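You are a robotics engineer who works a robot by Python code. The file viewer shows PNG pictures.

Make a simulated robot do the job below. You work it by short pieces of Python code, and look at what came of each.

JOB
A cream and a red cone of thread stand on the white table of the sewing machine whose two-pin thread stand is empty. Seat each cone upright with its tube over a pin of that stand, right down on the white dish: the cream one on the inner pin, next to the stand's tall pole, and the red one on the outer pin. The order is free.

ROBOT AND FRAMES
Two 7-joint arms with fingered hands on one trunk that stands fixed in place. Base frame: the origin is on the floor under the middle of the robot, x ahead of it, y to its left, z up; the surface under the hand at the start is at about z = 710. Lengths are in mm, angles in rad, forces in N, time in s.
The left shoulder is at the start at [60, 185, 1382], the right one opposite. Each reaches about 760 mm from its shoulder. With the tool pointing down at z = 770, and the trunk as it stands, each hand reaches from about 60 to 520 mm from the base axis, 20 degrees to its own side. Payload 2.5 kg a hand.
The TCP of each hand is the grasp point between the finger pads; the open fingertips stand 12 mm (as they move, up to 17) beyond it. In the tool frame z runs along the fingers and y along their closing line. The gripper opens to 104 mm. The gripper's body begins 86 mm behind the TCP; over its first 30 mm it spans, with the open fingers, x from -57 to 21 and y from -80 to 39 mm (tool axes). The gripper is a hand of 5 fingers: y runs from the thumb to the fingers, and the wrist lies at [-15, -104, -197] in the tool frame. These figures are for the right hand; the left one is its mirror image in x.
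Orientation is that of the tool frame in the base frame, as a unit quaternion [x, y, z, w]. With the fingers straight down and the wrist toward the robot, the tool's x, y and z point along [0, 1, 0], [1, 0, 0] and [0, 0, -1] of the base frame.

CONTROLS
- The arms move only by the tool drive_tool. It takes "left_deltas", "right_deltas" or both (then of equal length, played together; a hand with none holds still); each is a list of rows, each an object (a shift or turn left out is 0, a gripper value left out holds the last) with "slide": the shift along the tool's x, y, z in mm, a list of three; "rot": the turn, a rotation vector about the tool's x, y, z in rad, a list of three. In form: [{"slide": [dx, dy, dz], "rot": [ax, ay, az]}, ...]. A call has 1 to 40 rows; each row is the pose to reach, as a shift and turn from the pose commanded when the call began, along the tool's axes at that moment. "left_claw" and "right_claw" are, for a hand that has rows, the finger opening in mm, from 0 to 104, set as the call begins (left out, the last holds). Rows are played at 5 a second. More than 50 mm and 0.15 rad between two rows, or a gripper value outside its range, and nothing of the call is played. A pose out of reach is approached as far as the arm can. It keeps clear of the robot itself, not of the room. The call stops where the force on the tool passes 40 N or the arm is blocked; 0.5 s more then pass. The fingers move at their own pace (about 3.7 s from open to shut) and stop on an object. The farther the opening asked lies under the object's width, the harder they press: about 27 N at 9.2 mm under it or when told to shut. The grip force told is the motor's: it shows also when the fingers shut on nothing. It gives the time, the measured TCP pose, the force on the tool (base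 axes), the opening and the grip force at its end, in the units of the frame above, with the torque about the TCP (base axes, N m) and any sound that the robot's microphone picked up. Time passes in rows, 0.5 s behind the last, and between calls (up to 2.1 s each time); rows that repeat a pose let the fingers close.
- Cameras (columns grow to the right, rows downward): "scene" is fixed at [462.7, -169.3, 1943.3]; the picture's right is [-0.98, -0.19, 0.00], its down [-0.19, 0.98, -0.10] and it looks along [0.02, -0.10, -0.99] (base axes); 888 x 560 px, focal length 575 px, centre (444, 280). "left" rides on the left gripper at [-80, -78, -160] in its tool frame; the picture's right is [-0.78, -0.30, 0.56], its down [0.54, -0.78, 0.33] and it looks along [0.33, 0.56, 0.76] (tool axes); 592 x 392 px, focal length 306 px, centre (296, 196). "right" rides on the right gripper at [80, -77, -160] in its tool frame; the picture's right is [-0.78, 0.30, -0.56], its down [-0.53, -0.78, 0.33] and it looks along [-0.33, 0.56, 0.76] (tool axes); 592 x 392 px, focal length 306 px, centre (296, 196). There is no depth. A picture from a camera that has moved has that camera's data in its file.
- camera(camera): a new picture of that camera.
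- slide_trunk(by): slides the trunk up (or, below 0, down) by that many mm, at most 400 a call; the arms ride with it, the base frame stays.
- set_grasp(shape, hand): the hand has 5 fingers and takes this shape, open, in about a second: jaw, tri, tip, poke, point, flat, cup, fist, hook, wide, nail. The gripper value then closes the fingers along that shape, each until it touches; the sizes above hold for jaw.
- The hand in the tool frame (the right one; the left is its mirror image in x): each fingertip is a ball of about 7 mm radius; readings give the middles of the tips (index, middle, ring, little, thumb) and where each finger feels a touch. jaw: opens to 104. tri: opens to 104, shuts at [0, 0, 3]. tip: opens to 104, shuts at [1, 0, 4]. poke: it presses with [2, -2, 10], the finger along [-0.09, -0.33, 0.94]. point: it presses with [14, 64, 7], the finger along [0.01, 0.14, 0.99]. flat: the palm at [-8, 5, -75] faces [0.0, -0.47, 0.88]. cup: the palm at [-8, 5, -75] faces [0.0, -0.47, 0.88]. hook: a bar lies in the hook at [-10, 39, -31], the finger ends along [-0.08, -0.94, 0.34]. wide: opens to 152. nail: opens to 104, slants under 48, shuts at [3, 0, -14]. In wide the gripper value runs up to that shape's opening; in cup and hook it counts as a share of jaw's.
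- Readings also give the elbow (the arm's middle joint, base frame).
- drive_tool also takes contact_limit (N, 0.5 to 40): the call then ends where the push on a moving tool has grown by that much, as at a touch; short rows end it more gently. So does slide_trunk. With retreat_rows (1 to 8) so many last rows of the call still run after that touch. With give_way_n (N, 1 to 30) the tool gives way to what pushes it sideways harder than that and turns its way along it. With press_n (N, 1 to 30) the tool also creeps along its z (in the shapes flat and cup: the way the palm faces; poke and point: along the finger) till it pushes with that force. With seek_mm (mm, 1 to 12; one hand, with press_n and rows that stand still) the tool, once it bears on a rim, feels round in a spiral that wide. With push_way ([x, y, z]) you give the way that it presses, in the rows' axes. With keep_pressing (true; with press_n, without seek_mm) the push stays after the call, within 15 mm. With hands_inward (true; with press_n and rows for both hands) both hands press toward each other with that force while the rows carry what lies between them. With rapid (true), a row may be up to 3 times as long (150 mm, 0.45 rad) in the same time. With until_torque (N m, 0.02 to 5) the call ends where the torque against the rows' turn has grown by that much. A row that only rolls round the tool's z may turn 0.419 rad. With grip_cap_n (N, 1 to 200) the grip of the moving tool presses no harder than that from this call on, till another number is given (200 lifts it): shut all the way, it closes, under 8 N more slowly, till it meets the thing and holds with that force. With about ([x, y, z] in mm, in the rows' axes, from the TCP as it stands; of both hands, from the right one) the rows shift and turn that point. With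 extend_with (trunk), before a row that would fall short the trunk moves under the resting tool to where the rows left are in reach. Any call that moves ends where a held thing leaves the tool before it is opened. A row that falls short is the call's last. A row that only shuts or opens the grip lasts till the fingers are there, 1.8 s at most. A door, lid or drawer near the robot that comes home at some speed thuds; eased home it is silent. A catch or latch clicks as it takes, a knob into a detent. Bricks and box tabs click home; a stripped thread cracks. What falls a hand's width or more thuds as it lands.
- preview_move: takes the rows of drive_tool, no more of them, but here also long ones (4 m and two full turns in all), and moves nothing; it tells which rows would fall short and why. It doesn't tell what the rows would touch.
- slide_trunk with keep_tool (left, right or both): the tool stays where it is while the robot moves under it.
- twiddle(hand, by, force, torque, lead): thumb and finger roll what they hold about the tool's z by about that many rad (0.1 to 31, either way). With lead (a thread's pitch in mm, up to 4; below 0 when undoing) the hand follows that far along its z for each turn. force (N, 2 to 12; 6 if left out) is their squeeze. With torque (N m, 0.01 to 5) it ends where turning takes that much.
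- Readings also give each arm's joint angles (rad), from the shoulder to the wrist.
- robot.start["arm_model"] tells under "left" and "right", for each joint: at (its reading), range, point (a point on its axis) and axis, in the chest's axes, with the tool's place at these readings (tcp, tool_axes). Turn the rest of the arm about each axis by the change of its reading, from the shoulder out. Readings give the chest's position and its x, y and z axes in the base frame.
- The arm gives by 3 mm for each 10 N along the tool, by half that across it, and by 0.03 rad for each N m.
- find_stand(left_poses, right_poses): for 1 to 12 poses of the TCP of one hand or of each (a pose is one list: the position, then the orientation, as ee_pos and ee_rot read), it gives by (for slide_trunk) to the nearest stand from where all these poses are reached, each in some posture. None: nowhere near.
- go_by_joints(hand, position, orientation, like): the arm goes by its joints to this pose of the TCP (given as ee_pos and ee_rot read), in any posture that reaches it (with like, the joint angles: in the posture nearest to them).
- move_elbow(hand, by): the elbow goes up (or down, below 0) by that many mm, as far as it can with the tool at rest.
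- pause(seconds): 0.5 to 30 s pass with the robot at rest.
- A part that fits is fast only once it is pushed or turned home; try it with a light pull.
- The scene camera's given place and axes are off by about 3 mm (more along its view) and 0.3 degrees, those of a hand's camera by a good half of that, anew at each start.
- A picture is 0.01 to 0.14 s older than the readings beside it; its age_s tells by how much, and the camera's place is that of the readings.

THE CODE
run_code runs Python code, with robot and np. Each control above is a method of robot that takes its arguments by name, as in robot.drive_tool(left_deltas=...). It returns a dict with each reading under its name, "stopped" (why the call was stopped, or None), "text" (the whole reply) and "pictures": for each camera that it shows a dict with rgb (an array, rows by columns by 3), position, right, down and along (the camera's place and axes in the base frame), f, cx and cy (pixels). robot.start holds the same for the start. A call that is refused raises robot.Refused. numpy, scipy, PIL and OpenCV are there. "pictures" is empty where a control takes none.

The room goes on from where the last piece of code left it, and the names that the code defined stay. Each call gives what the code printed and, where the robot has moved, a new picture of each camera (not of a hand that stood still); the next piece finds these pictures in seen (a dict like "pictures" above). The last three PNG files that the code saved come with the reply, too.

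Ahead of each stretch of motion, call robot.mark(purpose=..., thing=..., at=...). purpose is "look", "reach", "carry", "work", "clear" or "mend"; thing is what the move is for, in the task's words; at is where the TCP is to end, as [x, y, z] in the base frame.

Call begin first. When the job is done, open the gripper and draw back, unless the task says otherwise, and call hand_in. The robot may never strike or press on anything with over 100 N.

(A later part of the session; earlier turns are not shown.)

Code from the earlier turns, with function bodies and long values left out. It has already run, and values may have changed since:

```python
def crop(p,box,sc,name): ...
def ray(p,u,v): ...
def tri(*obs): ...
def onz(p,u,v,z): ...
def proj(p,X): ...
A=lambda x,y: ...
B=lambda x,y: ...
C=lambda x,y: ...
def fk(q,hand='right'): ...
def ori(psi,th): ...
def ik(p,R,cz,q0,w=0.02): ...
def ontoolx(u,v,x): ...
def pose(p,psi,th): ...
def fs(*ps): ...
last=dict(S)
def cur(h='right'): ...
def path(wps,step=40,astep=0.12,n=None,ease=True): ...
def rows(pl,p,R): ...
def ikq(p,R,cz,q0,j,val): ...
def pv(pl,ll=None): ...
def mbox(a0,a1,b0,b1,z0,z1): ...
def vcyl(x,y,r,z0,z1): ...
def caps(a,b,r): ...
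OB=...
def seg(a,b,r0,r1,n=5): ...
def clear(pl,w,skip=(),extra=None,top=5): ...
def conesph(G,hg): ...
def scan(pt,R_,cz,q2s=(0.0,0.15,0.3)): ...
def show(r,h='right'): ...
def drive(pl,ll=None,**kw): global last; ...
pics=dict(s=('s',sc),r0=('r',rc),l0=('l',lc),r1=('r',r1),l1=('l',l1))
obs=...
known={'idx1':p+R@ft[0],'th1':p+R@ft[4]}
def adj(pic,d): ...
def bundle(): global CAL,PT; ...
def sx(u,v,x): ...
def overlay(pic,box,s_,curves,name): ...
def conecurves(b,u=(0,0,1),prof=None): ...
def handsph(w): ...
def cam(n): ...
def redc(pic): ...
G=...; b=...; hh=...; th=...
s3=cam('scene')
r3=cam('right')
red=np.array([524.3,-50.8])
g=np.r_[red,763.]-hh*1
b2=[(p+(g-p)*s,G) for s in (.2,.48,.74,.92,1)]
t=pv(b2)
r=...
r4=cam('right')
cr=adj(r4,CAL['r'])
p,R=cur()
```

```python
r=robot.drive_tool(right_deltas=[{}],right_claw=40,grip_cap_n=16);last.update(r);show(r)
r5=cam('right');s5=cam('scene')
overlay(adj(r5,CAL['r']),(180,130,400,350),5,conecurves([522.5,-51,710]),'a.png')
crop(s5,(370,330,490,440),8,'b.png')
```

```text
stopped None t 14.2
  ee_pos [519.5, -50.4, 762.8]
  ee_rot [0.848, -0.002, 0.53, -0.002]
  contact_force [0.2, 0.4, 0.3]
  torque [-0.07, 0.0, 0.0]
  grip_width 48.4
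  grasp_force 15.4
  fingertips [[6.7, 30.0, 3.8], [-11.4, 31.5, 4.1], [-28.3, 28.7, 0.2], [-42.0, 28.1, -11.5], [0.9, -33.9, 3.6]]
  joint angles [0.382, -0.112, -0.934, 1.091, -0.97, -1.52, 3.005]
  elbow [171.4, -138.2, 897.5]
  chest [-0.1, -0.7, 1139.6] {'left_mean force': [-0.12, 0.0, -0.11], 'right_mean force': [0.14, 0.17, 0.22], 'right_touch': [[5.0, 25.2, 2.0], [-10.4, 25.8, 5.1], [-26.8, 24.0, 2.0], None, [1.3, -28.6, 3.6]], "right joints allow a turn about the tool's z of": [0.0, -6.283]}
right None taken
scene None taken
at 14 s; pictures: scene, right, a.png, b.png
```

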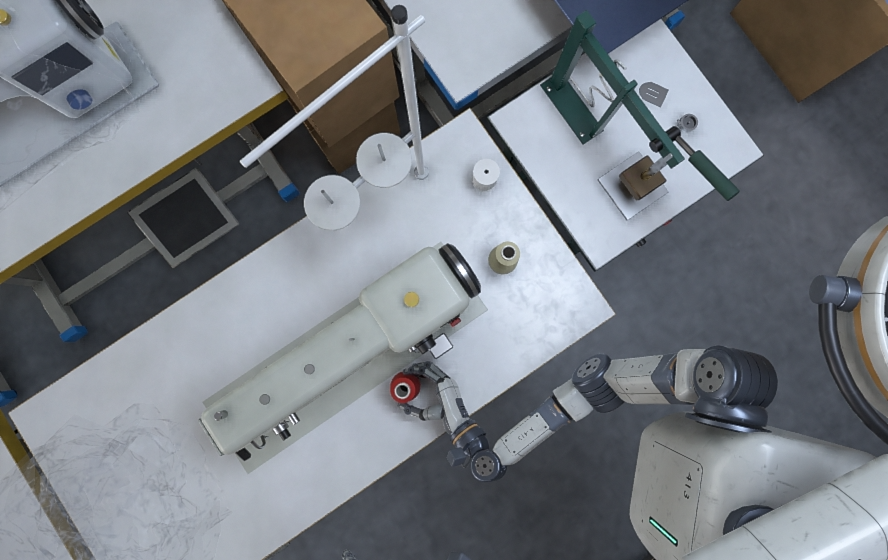

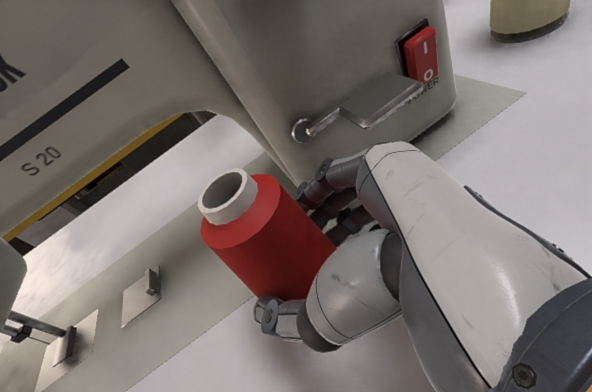

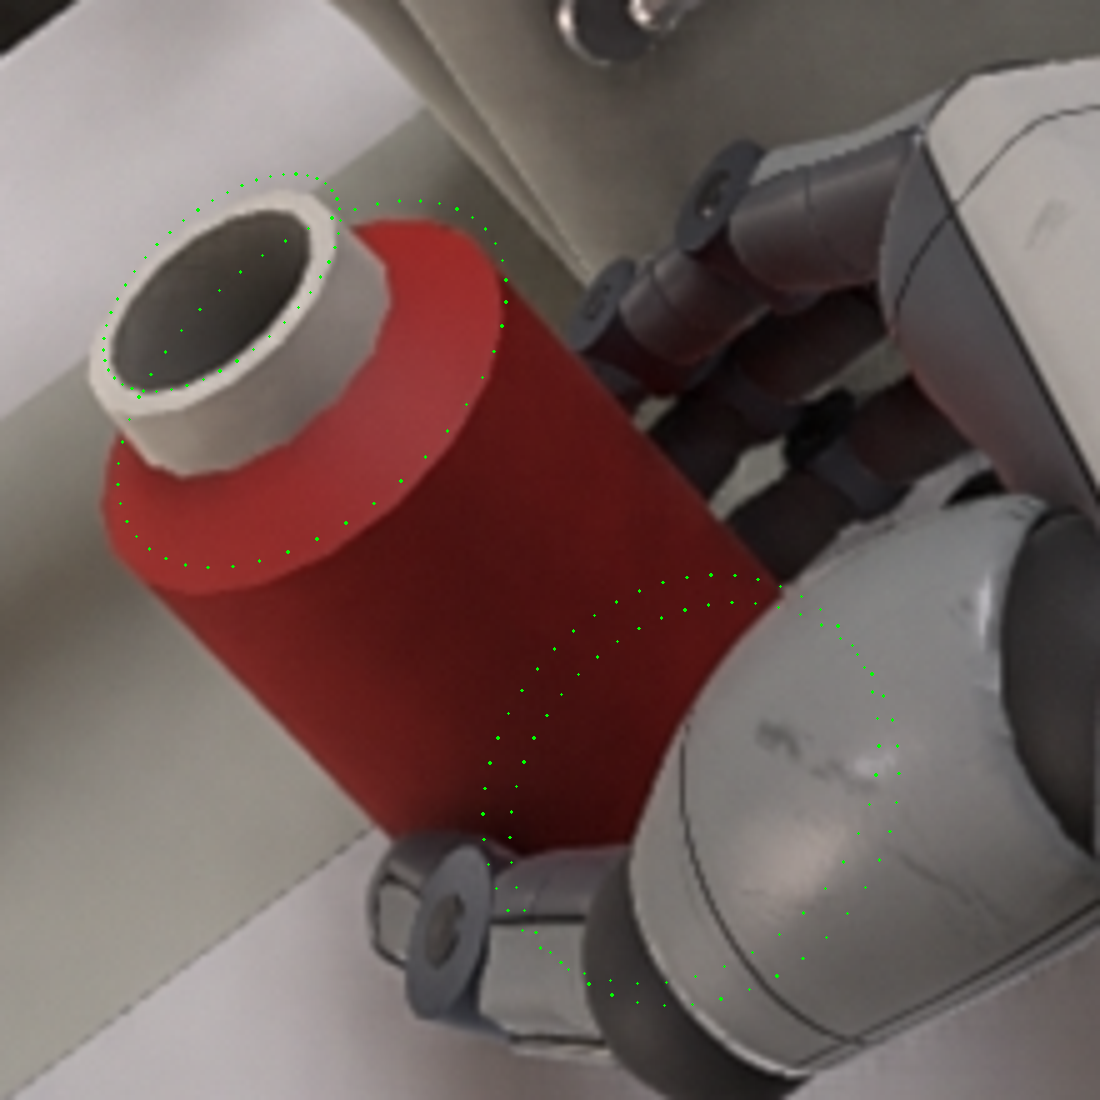

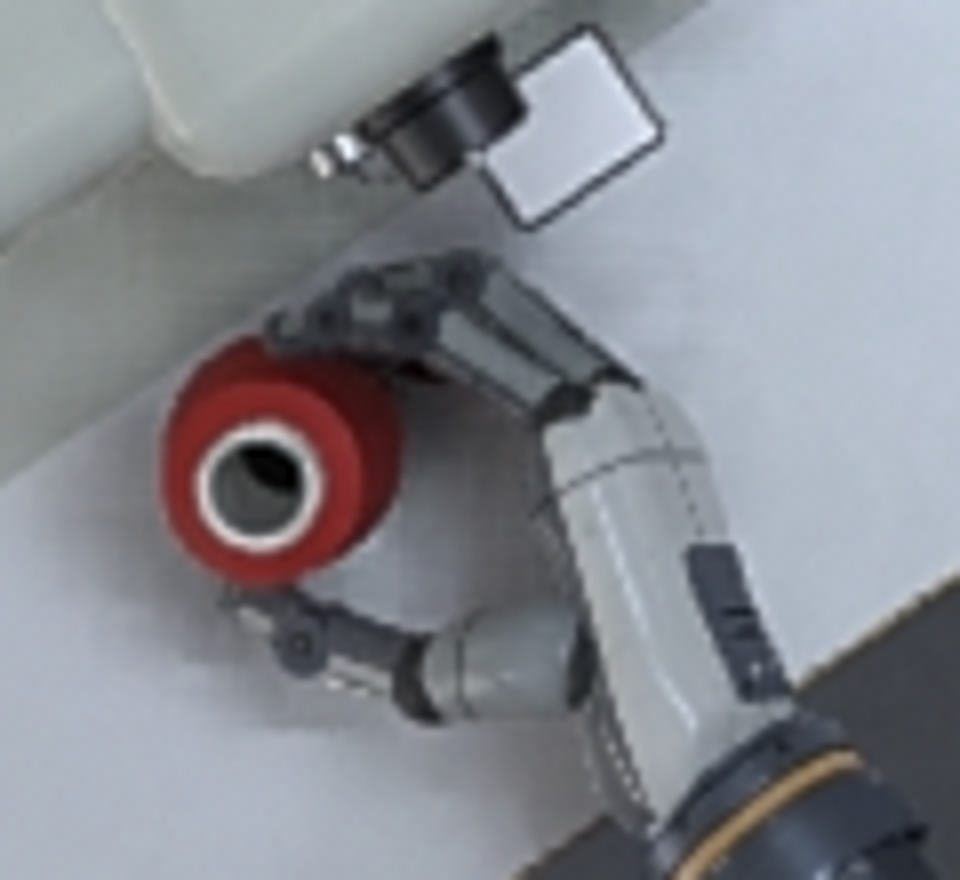

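```python
p,R=cur()
cb=R.T@(np.array([523.5,-48.7,710])-p);cu=R.T@np.array([0,0,1.]);print(cb,cu)
Go=ori(0,th);pin_o=np.array([693.3,-356.2]);ZD=980.5
hov=np.r_[pin_o,1073]-Go@cb
c=path([(p,R),(p+[-6,10,45],ori(2,th)),([510,-32,900],ori(8,th)),([520,-55,1030],ori(12,th)),([580,-165,1118],ori(10,th)),(hov,Go)],step=34)
t=pv(c+[(np.r_[pin_o,ZD]-Go@cb,Go)]);print(len(c),hov,t,clear(c,56,skip=('red','table'),extra=conesph(G,53)))
if t.startswith('every'):
    robot.mark(purpose='carry',thing='red cone of thread',at=(np.r_[pin_o,ZD]-Go@cb).tolist())
    r=drive(c)
```

```text
[-45.72  -1.41  26.73] [ 0.9  -0.01 -0.44]
22 [ 689.31 -357.61 1125.81] every row is in reach [('lever', (10, 1)), ('levarm', (15, 2)), ('pino', (16, 22)), ('dial', (29, 6)), ('marm', (32, 11))]
stopped None t 19.1
  ee_pos [690.0, -359.1, 1126.8]
  ee_rot [0.847, 0.001, 0.532, -0.001]
  contact_force [-0.8, 0.2, -0.8]
  torque [-0.01, 0.04, 0.04]
  grip_width 46.0
  grasp_force 15.8
  fingertips [[5.1, 29.1, 4.7], [-11.0, 29.9, 4.5], [-28.3, 28.7, 0.2], [-41.7, 25.3, -11.9], [-0.5, -34.6, 2.5]]
  joint angles [1.117, 0.367, -0.271, 1.236, -0.276, -1.318, 1.923]
  elbow [295.8, -276.3, 1045.9]
  chest [-0.0, -0.7, 1139.7] {'right_touch': [[4.7, 24.8, 3.1], [-11.5, 25.1, 5.1], [-27.0, 23.7, 2.0], None, [-0.5, -30.5, 4.6]], "right joints allow a turn about the tool's z of": [1.222, -2.793]}
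at 19 s; pictures: scene, right
```

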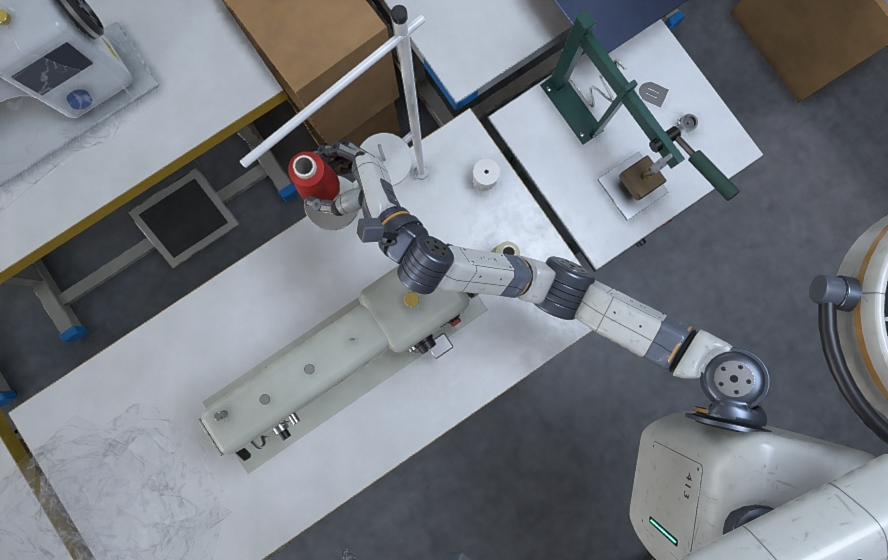

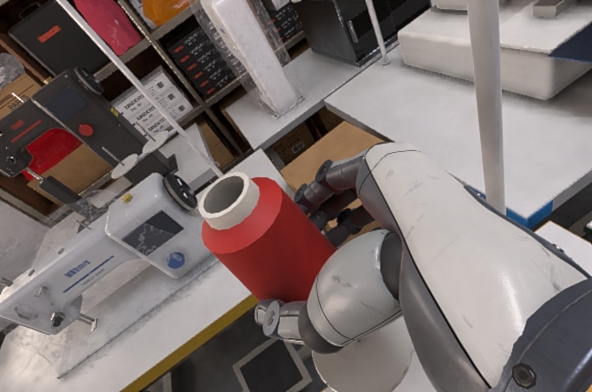

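```python
r6=cam('right');s6=cam('scene');print(r6['position'],seen['right']['position'])
p,R=cur();cr=adj(r6,CAL['r']);cs=adj(s6,CAL['s'])
tt=np.linspace(0,2*np.pi,90)
def ring(c,r_): return np.array(c)+np.c_[r_*np.cos(tt),r_*np.sin(tt),0*tt]
pin_i=np.array([620.9,-446.1])
cv_=conecurves(p+R@cb,R@cu)+[ring([*pin_o,ZD],47.5),ring([*pin_i,ZD],47.5),[[*pin_o,z] for z in range(980,1056,5)],[[577.7,-508,z] for z in range(1000,1300,10)]]
overlay(cr,(180,130,520,392),4,cv_,'a.png')
overlay(cs,(275,125,405,240),8,cv_,'b.png')
```

```text
right None taken
scene None taken
[ 582.1 -280.8 1267.1] [ 582.1 -280.8 1267.1]
at 19 s; pictures: a.png, b.png
```

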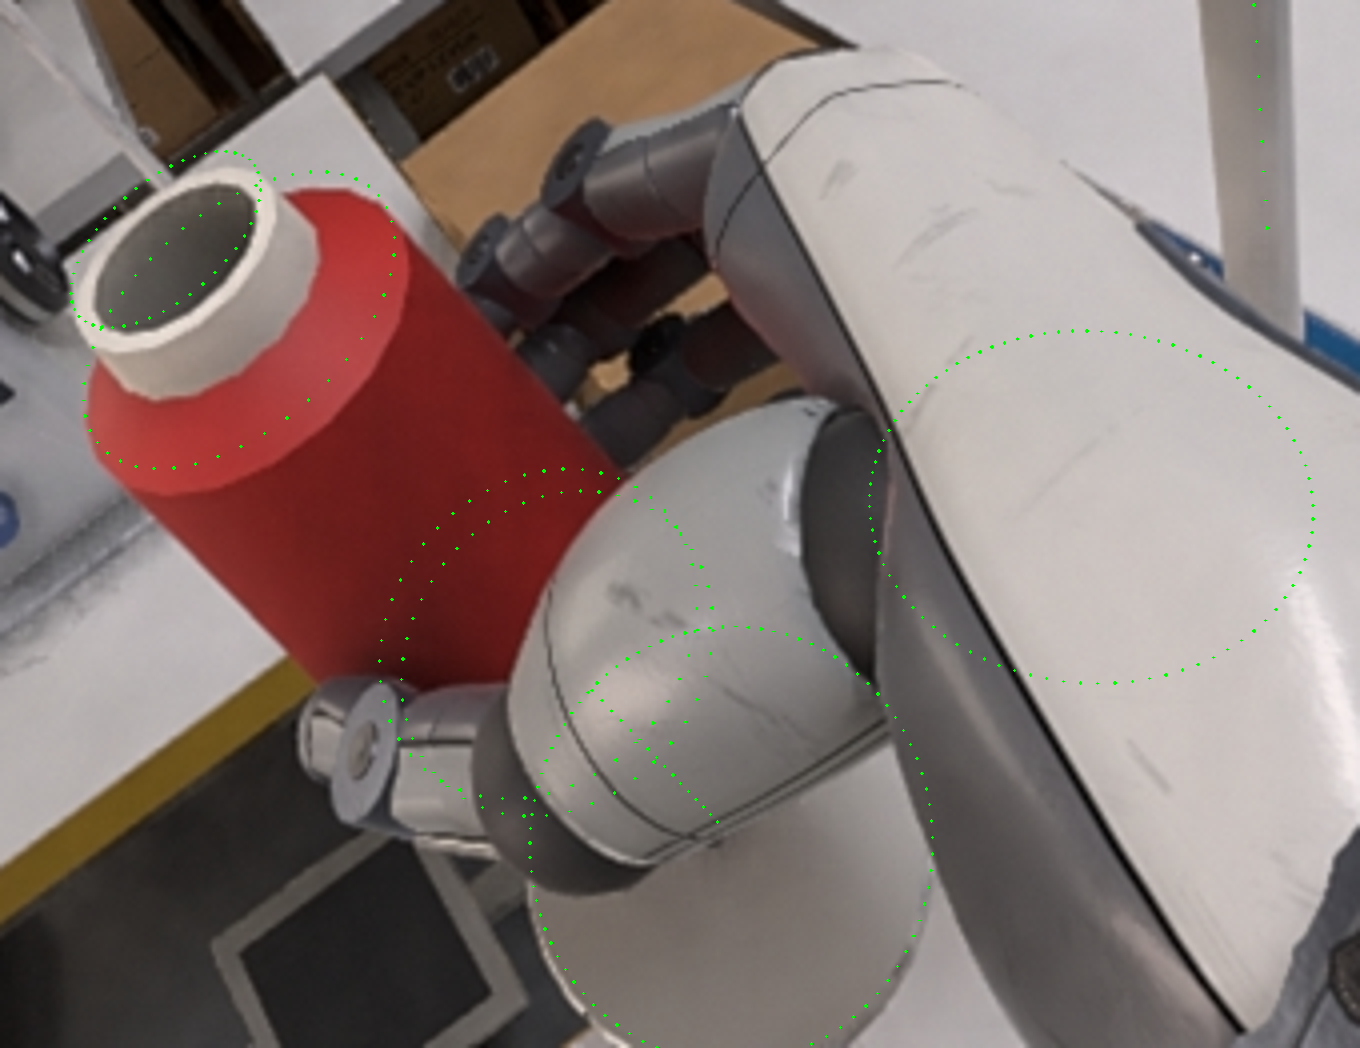

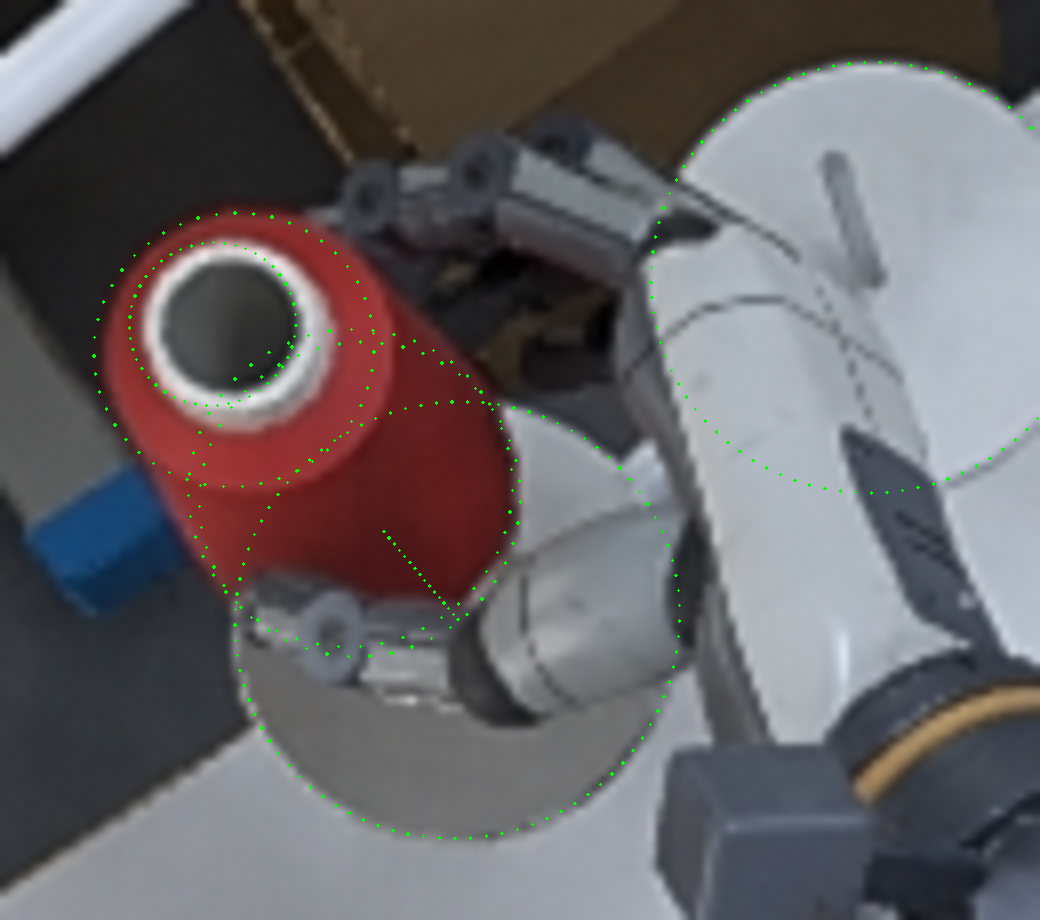

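```python
top,e=tri((cs,275+229/8,125+327/8),(cr,180+175/4,130+258/4));base=p+R@cb;print(top,e,base)
Go=ori(0,27.3);tgt=np.array([692.3,-355.6])
d=[(np.r_[tgt,z]-Go@cb,Go) for z in np.r_[1065,np.arange(1060,974,-5)]]
t=pv(d);print(t,clear(d,50))
if t.startswith('every'):
    r=drive(d,contact_limit=4)
    p,R=cur();print('base',p+R@cb)
```

```text
[ 692.3 -356.5 1188.1] [1.3, 1.3] [ 694.23 -357.64 1074.01]
every row is in reach [('disho', (8, 19)), ('dishi', (14, 19)), ('pino', (19, 13)), ('pini', (28, 19)), ('body', (61, 19))]
stopped stopped in row 19 (right hand): the force on the tool changed by as much as was asked; the commanded pose now lies on the row's line, as far along as the tool got t 23.8
  ee_pos [689.6, -355.2, 1033.3]
  ee_rot [0.854, 0.0, 0.52, 0.003]
  contact_force [0.0, 0.3, 0.5]
  torque [-0.02, 0.02, 0.0]
  grip_width 46.5
  grasp_force 15.8
  fingertips [[5.1, 29.1, 4.7], [-11.3, 30.4, 2.8], [-27.5, 27.8, 0.0], [-41.7, 25.3, -11.9], [0.0, -33.7, 3.7]]
  joint angles [0.913, 0.37, -0.284, 1.253, -0.34, -1.211, 2.056]
  elbow [272.1, -274.5, 997.2]
  chest [0.2, -0.1, 1140.3] {'right_touch': [[4.3, 25.2, 3.6], [-10.8, 25.1, 4.9], [-26.4, 23.6, 2.3], None, [0.8, -29.9, 4.0]], "right joints allow a turn about the tool's z of": [1.571, -2.967], 'stopped in row 19 (right hand)': "the force on the tool changed by as much as was asked; the commanded pose now lies on the row's line, as far along as the tool got"}
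base [ 692.37 -354.07  980.41]
at 24 s; pictures: scene, right
```

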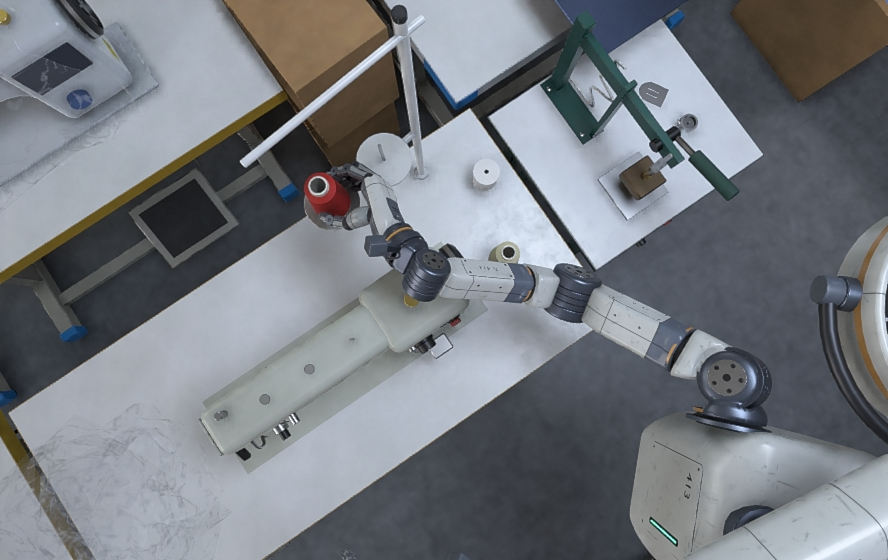

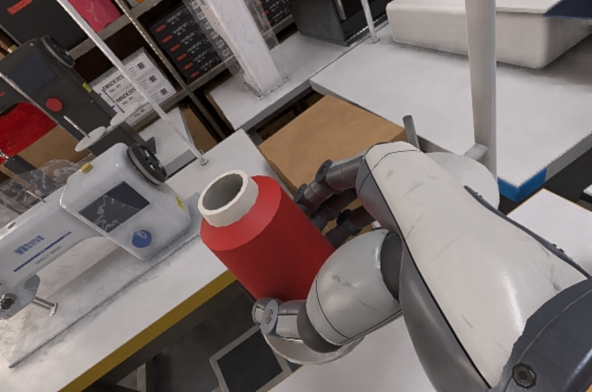

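```python
p,R=cur();OB['red']=vcyl(692.4,-354.5,28.5,980,1097)
cream=np.array([369.2,-352.6])
def cream_route(th2,ps2,var,zg=778.):
    G2=ori(ps2,th2);h2=ori(ps2,0)[:,2];g2=np.r_[cream,zg]-h2*2
    pre2=g2-h2*35+[0,0,62]
    m=[([500,-385,1050],ori(ps2,th2-3)),([395,-400,950],ori(ps2,th2-3))] if var==0 else [([500,-375,1055],ori(ps2/2,th2-5)),([395,-385,955],ori(ps2,th2-10))]
    a=path([(p,R),(p+[-60,6,22],R)]+m+[(pre2,G2)],step=36)
    b=path([(pre2,G2),(g2,G2)],n=4)
    return a,b,G2,g2
for th2,ps2 in ((26,-10),(26,0),(26,15),(26,30)):
  for var in (0,1):
    a,b,G2,g2=cream_route(th2,ps2,var)
    Gi=ori(-32,th2)
    c=path([(g2,G2),(g2+[5,-12,60],G2),([420,-405,980],ori(ps2-5,th2)),([520,-410,1125],ori(-20,th2)),([619,-445,1141],Gi)],n=13,ease=False)+[(np.array([619,-445,1048.]),Gi)]
    print(th2,ps2,var,len(a),pv(a+b+c)[:170]);print('    ',clear(a,78,top=5),clear(b,78,top=2));print('    ',clear(c[:-1],50,skip=('cream','table'),extra=conesph(G2,68),top=4),clear(c[-1:],74,top=3))
```

```text
26 -10 0 16 every row is in reach
     [('red', (9, 1)), ('dishi', (19, 1)), ('cream', (22, 15)), ('disho', (23, 1)), ('pini', (23, 1))] [('cream', (10, 4)), ('table', (28, 4))]
     [('pole', (12, 13)), ('pini', (16, 12)), ('wheel', (44, 7)), ('red', (55, 13))] [('pole', (5, 1)), ('dishi', (28, 1)), ('pini', (32, 1))]
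26 -10 1 16 every row is in reach
     [('red', (9, 1)), ('dishi', (19, 1)), ('disho', (23, 1)), ('pini', (23, 1)), ('cream', (23, 15))] [('cream', (10, 4)), ('table', (28, 4))]
     [('pole', (12, 13)), ('pini', (16, 12)), ('wheel', (44, 7)), ('red', (55, 13))] [('pole', (5, 1)), ('dishi', (28, 1)), ('pini', (32, 1))]
26 0 0 16 every row is in reach
     [('red', (9, 1)), ('dishi', (19, 1)), ('cream', (22, 15)), ('disho', (23, 1)), ('pini', (23, 1))] [('cream', (10, 4)), ('table', (28, 4))]
     [('pole', (12, 13)), ('pini', (16, 12)), ('wheel', (44, 7)), ('red', (55, 13))] [('pole', (5, 1)), ('dishi', (28, 1)), ('pini', (32, 1))]
26 0 1 16 every row is in reach
     [('red', (9, 1)), ('dishi', (19, 1)), ('disho', (23, 1)), ('pini', (23, 1)), ('cream', (23, 16))] [('cream', (10, 4)), ('table', (28, 4))]
     [('pole', (12, 13)), ('pini', (16, 12)), ('wheel', (44, 7)), ('red', (55, 13))] [('pole', (5, 1)), ('dishi', (28, 1)), ('pini', (32, 1))]
26 15 0 16 every row is in reach
     [('red', (9, 1)), ('dishi', (19, 1)), ('disho', (23, 1)), ('pini', (23, 1)), ('cream', (23, 15))] [('cream', (10, 4)), ('table', (28, 4))]
     [('pole', (12, 13)), ('pini', (16, 12)), ('wheel', (44, 7)), ('red', (55, 13))] [('pole', (5, 1)), ('dishi', (28, 1)), ('pini', (32, 1))]
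26 15 1 16 every row is in reach
     [('red', (9, 1)), ('dishi', (19, 1)), ('disho', (23, 1)), ('pini', (23, 1)), ('cream', (23, 16))] [('cream', (10, 4)), ('table', (28, 4))]
     [('pole', (12, 13)), ('pini', (16, 12)), ('wheel', (44, 7)), ('red', (55, 13))] [('pole', (5, 1)), ('dishi', (28, 1)), ('pini', (32, 1))]
26 30 0 16 every row is in reach
     [('press', (4, 15)), ('red', (9, 1)), ('dishi', (19, 1)), ('pini', (23, 1)), ('cream', (23, 16))] [('cream', (10, 4)), ('press', (13, 1))]
     [('pole', (12, 13)), ('pini', (16, 13)), ('press', (34, 2)), ('wheel', (44, 7))] [('pole', (5, 1)), ('dishi', (28, 1)), ('pini', (32, 1))]
26 30 1 16 every row is in reach
     [('press', (5, 16)), ('red', (9, 1)), ('dishi', (19, 1)), ('disho', (23, 1)), ('pini', (23, 1))] [('cream', (10, 4)), ('press', (13, 1))]
     [('pole', (12, 13)), ('pini', (16, 13)), ('press', (34, 2)), ('wheel', (44, 7))] [('pole', (5, 1)), ('dishi', (28, 1)), ('pini', (32, 1))]
at 24 s; pictures: scene
```

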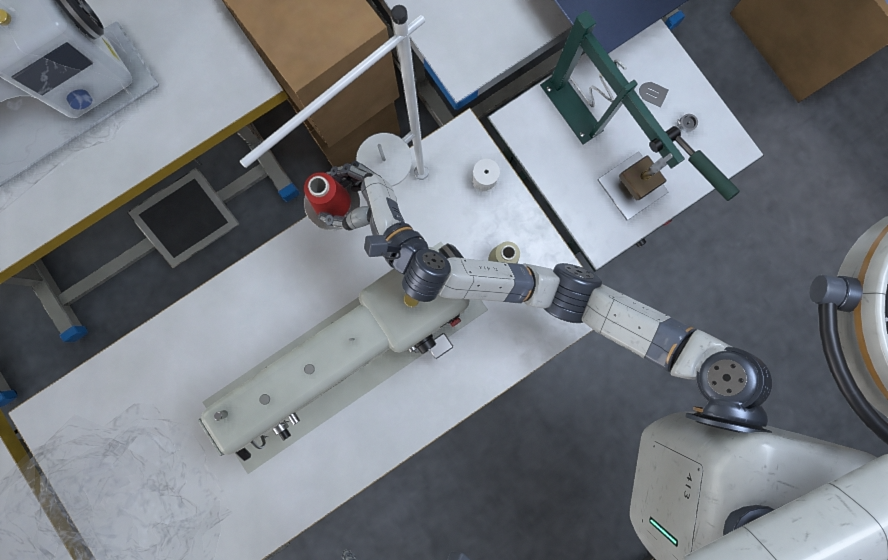

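```python
for th2 in (22,26):
  for psn in (-40,-46,-52):
    a,b,G2,g2=cream_route(th2,-5,0,775.)
    Gi=ori(psn,th2);hi=ori(psn,0)[:,2];gi=np.r_[pin_i,1045]-hi*3
    c=path([(g2,G2),(g2+[5,-12,60],G2),([420,-405,980],ori(-10,th2)),([525,-400,1125],ori(-28,th2)),(gi+[0,0,93],Gi)],n=13,ease=False)+[(gi,Gi)]
    print(th2,psn,len(a),pv(a+b+c)[:170]);print('    ',clear(c[:-1],50,skip=('cream','table'),extra=conesph(G2,65),top=4),clear(c[-1:],70,top=4))
```

```text
22 -40 16 every row is in reach
     [('pini', (16, 13)), ('pole', (19, 13)), ('wheel', (43, 7)), ('red', (55, 13))] [('pole', (13, 1)), ('dishi', (22, 1)), ('pini', (30, 1)), ('red', (34, 1))]
22 -46 16 every row is in reach
     [('pini', (16, 13)), ('pole', (23, 13)), ('wheel', (42, 7)), ('red', (55, 13))] [('pole', (16, 1)), ('dishi', (22, 1)), ('pini', (30, 1)), ('red', (31, 1))]
22 -52 16 every row is in reach
     [('pini', (15, 12)), ('pole', (27, 13)), ('wheel', (41, 7)), ('red', (54, 13))] [('pole', (18, 1)), ('dishi', (22, 1)), ('red', (29, 1)), ('pini', (30, 1))]
26 -40 16 every row is in reach
     [('pini', (16, 13)), ('pole', (19, 13)), ('wheel', (43, 7)), ('red', (55, 13))] [('pole', (14, 1)), ('dishi', (25, 1)), ('pini', (30, 1)), ('red', (34, 1))]
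26 -46 16 every row is in reach
     [('pini', (16, 13)), ('pole', (24, 13)), ('wheel', (42, 7)), ('red', (55, 13))] [('pole', (16, 1)), ('dishi', (25, 1)), ('pini', (30, 1)), ('red', (31, 1))]
26 -52 16 right hand would fall short: row 33 (row 33: the arm is stretched; short by 5.0 mm and 0.017 rad; another posture of the arm reaches the last pose; with extend_with the r
     [('pini', (15, 12)), ('pole', (27, 13)), ('wheel', (41, 7)), ('red', (54, 13))] [('pole', (18, 1)), ('dishi', (25, 1)), ('red', (29, 1)), ('pini', (30, 1))]
at 24 s; pictures: scene
```

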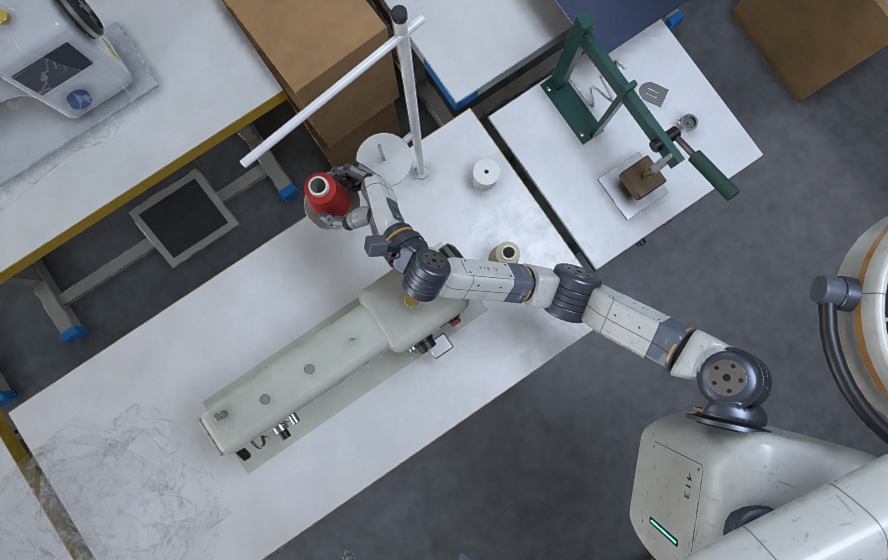

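```python
p,R=cur()
robot.mark(purpose='clear',thing='red cone of thread',at=(p+[-60,6,22]).tolist())
r=robot.drive_tool(right_deltas=[{}],right_claw=78);last.update(r);show(r)
p,R=cur()
a,b,G2,g2=cream_route(24,-5,0,772.)
t=pv(a+b);print(t,clear(a,80))
if t.startswith('every') and r['right_grip_width']>70:
    robot.mark(purpose='reach',thing='cream cone of thread',at=g2.tolist())
    r=drive(a)
```

```text
stopped None t 25.2
  ee_pos [689.6, -355.2, 1033.1]
  ee_rot [0.855, -0.001, 0.519, 0.003]
  contact_force [0.3, -0.1, -0.3]
  torque [-0.04, 0.02, 0.01]
  grip_width 78.1
  grasp_force 0.0
  fingertips [[5.7, 45.7, 4.4], [-10.9, 46.2, 3.8], [-27.7, 47.4, 1.2], [-42.3, 47.1, -13.7], [0.0, -47.5, 3.6]]
  joint angles [0.913, 0.368, -0.284, 1.253, -0.34, -1.213, 2.056]
  elbow [272.1, -274.5, 997.2]
  chest [0.3, -0.1, 1140.3] {'left_mean force': [0.15, 0.23, -0.19], 'right_mean force': [0.14, -0.15, 0.33], "right joints allow a turn about the tool's z of": [1.571, -2.967]}
every row is in reach [('red', (10, 1)), ('dishi', (19, 1)), ('cream', (19, 15)), ('pini', (23, 1)), ('disho', (24, 1))]
stopped None t 28.9
  ee_pos [332.6, -350.6, 834.1]
  ee_rot [0.837, -0.036, 0.545, 0.025]
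  contact_force [-0.1, -0.5, 0.0]
  torque [0.03, -0.02, -0.01]
  grip_width 78.0
  grasp_force 0.0
  fingertips [[5.7, 45.7, 4.4], [-10.9, 46.2, 3.8], [-27.7, 47.4, 1.2], [-42.3, 47.1, -13.7], [0.0, -47.5, 3.6]]
  joint angles [-0.742, 0.22, 0.082, 2.264, -0.965, -0.88, 2.665]
  elbow [-101.8, -244.7, 932.3]
  chest [0.3, -0.1, 1140.2] {"right joints allow a turn about the tool's z of": [2.094, -2.618]}
at 29 s; pictures: scene, right
```

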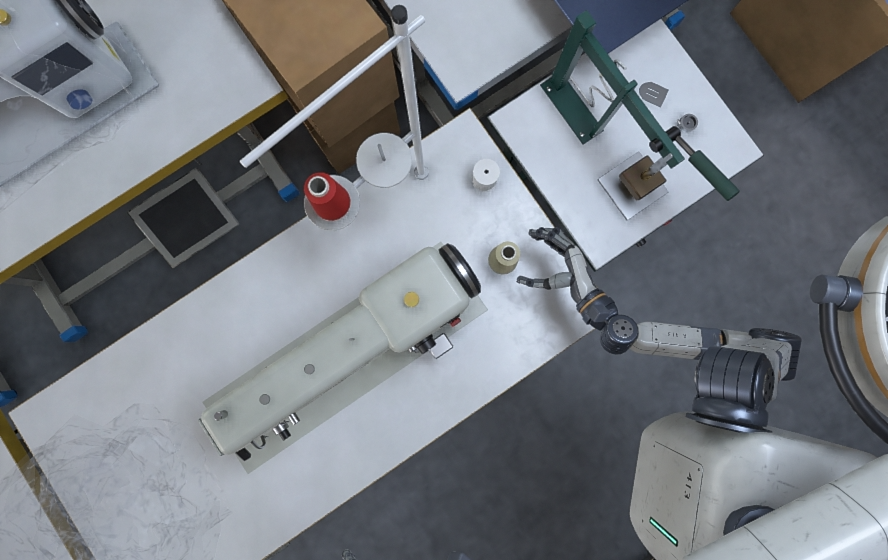

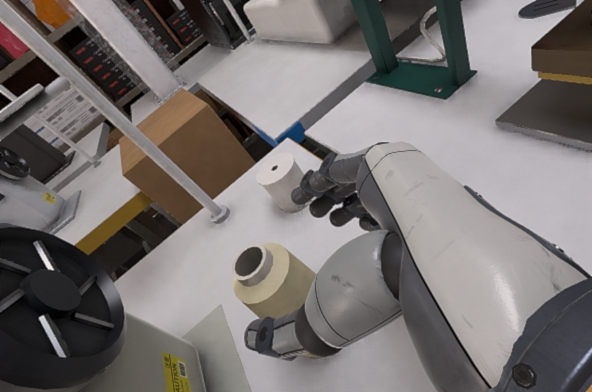

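```python
r7=cam('right');s7=cam('scene');cr=adj(r7,CAL['r']);cs=adj(s7,CAL['s'])
overlay(cr,(210,220,350,350),7,conecurves([*cream,710]),'a.png')
overlay(cs,(285,150,385,245),9,conecurves([*pin_o,ZD])+[ring([*pin_o,ZD],47.5)],'b.png')
overlay(cs,(470,215,570,305),9,conecurves([*cream,710]),'c.png')
```

```text
right None taken
scene None taken
at 29 s; pictures: a.png, b.png, c.png
```

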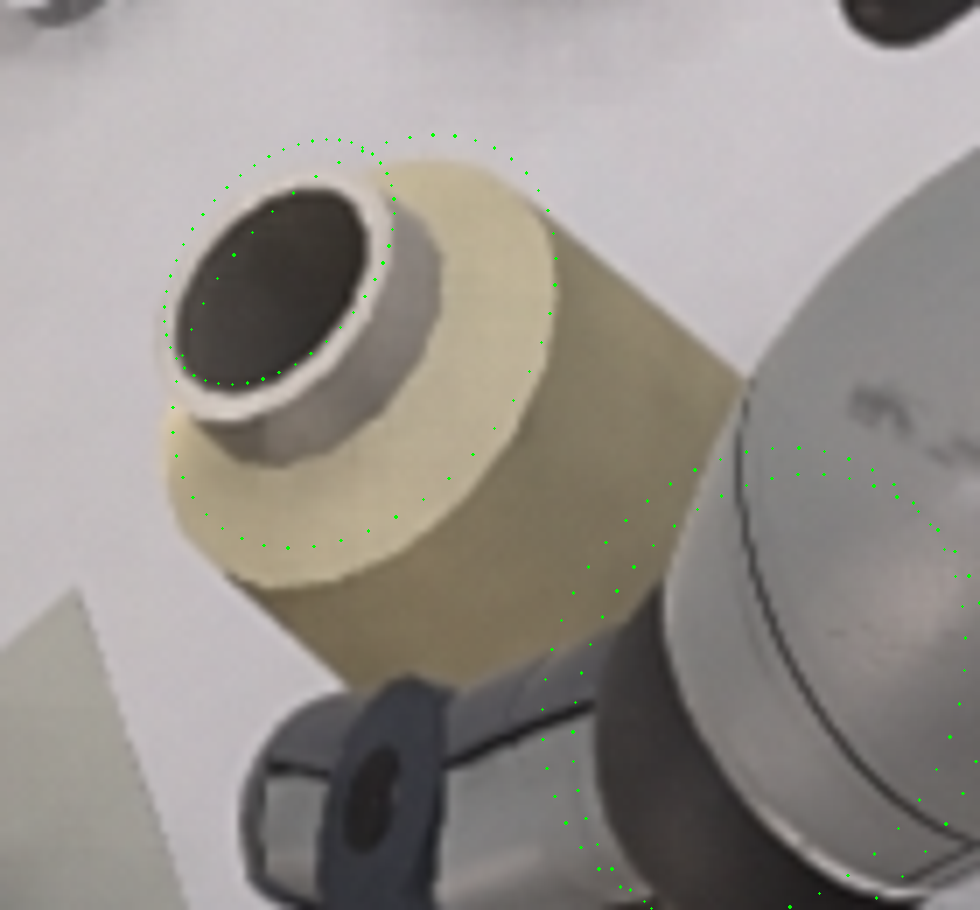

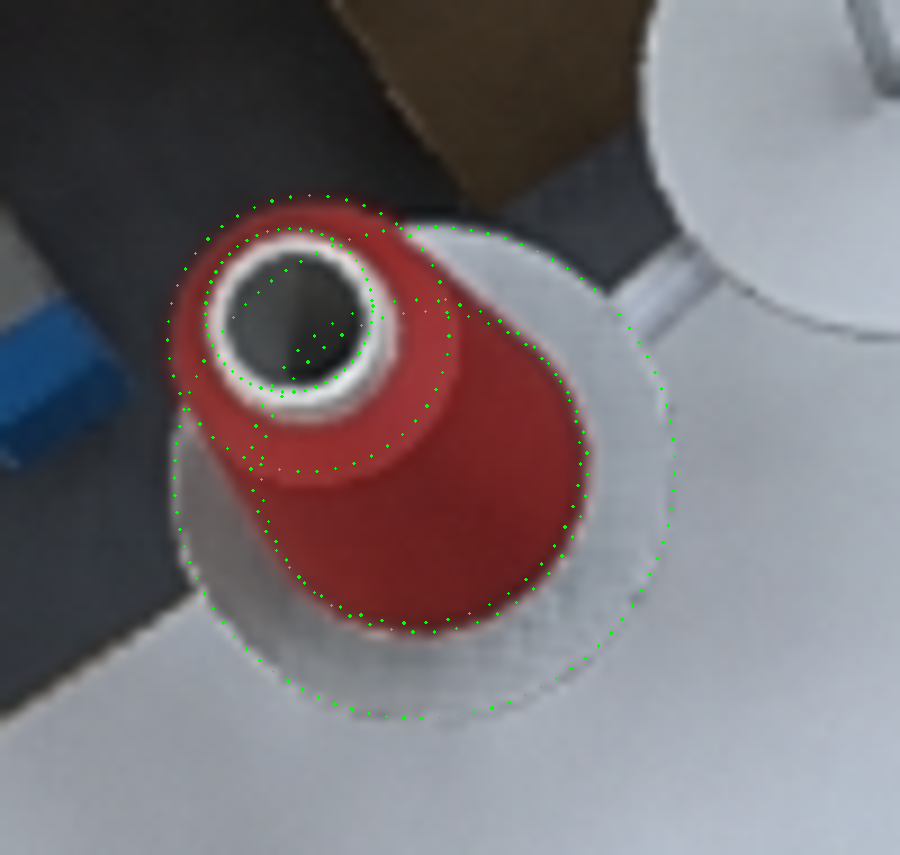

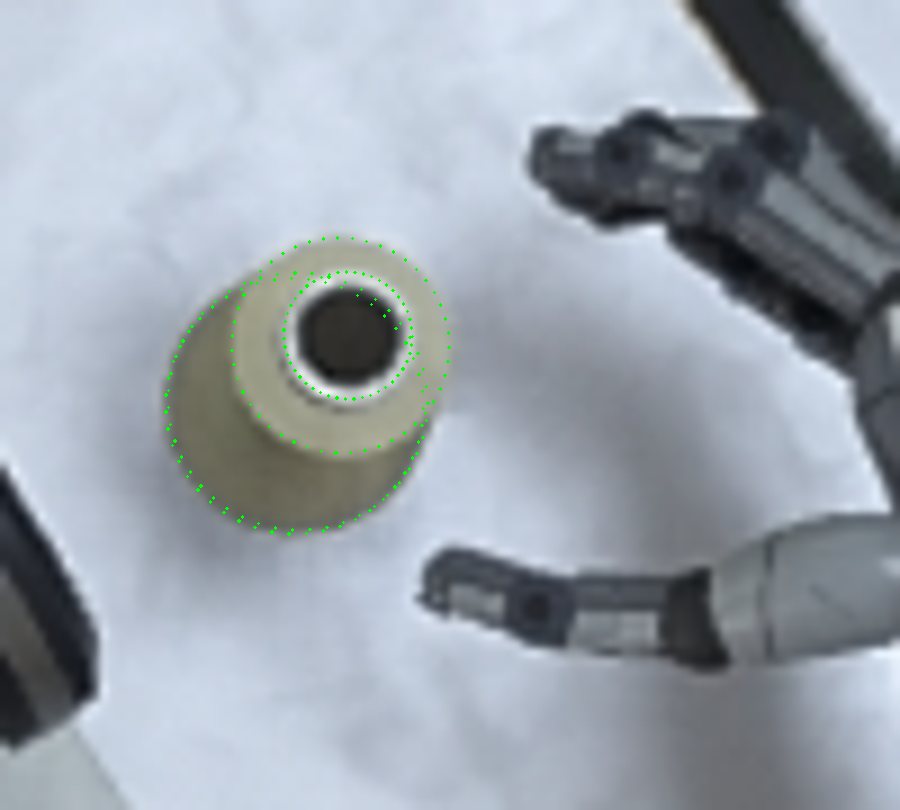

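```python
pics.update(r4=('r',r4),r6=('r',r6),r7=('r',r7))
obs['cream'].append(('r7',210+272/7,220+292/7))
obs['red2']+=[('r3',100+265/4,100+395/4),('r4',180+215/5,130+297/5)]
obs['red6']=[('s',275+229/8,125+327/8),('r6',180+175/4,130+258/4)]
p,R=cur();ft=np.array(last['right_fingertips'])
obs['idx7']=[('s',470+560/9,215+157/9)];known['idx7']=p+R@ft[0]
obs['th7']=[('s',470+452/9,215+580/9)];known['th7']=p+R@ft[4]
bundle()
assert np.linalg.norm(PT['cream'][:2]-cream)<4
cream=PT['cream'][:2].copy();h2=ori(-5,0)[:,2];g2=np.r_[cream,770.]-h2*2+G2[:,1]*.7
b=[(p+(g2-p)*s,G2) for s in (.2,.5,.78,.94,1)]
t=pv(b);print(t,g2)
if t.startswith('every'):
    r=drive(b);p,R=cur()
    if np.linalg.norm(p-g2)<3 and np.linalg.norm(r['right_contact_force'])<2.5:
        r=robot.drive_tool(right_deltas=[{}],right_claw=40,grip_cap_n=16);last.update(r);show(r)
r8=cam('right');s8=cam('scene')
overlay(adj(r8,CAL['r']),(180,130,400,350),5,conecurves([*cream,710]),'a.png')
overlay(adj(s8,CAL['s']),(470,215,570,305),9,conecurves([*cream,710]),'c.png')
```

```text
cost 22.34669314494746 max 2.1605797487436575 [-0.25  0.5   0.16 -0.74 -0.23  0.27 -0.07 -1.1   1.04 -0.25  0.34 -0.86 -0.38 -0.19  0.81 -0.12 -0.82 -0.03]
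ib [ 622.18 -445.21  978.91]
it [ 622.12 -445.23 1053.13]
ob [ 694.72 -355.51  978.86]
ot [ 694.76 -355.61 1053.19]
cream [ 370.88 -351.53  826.07]
white [ 441.93 -520.28  768.07]
pole [ 579.19 -507.17  713.74]
yel [ 530.03 -219.22  967.67]
red [472.9  -73.31 826.74]
levR [ 442.59 -150.81  795.85]
levL [ 471.94 -121.88  796.79]
idx1 [ 388.81 -144.33  803.19]
th1 [352.04 -58.66 799.22]
red2 [525.38 -51.63 825.47]
red6 [ 691.96 -355.65 1189.64]
idx7 [ 334.23 -396.91  837.78]
th7 [ 339.98 -303.25  832.49]
every row is in reach [ 368.82 -352.05  770.  ]
stopped None t 30.3
  ee_pos [367.2, -350.7, 767.7]
  ee_rot [0.838, -0.037, 0.544, 0.021]
  contact_force [0.2, -0.5, -0.3]
  torque [0.04, -0.03, -0.03]
  grip_width 78.0
  grasp_force 0.0
  fingertips [[5.7, 45.7, 4.4], [-10.9, 46.2, 3.8], [-27.7, 47.4, 1.2], [-42.3, 47.1, -13.7], [0.0, -47.5, 3.6]]
  joint angles [-0.55, 0.182, 0.04, 1.937, -1.1, -0.787, 2.81]
  elbow [-62.5, -234.5, 904.3]
  chest [0.3, -0.1, 1140.6] {"right joints allow a turn about the tool's z of": [2.793, -0.524]}
right None taken
scene None taken
at 30 s; pictures: scene, right, a.png, c.png
```

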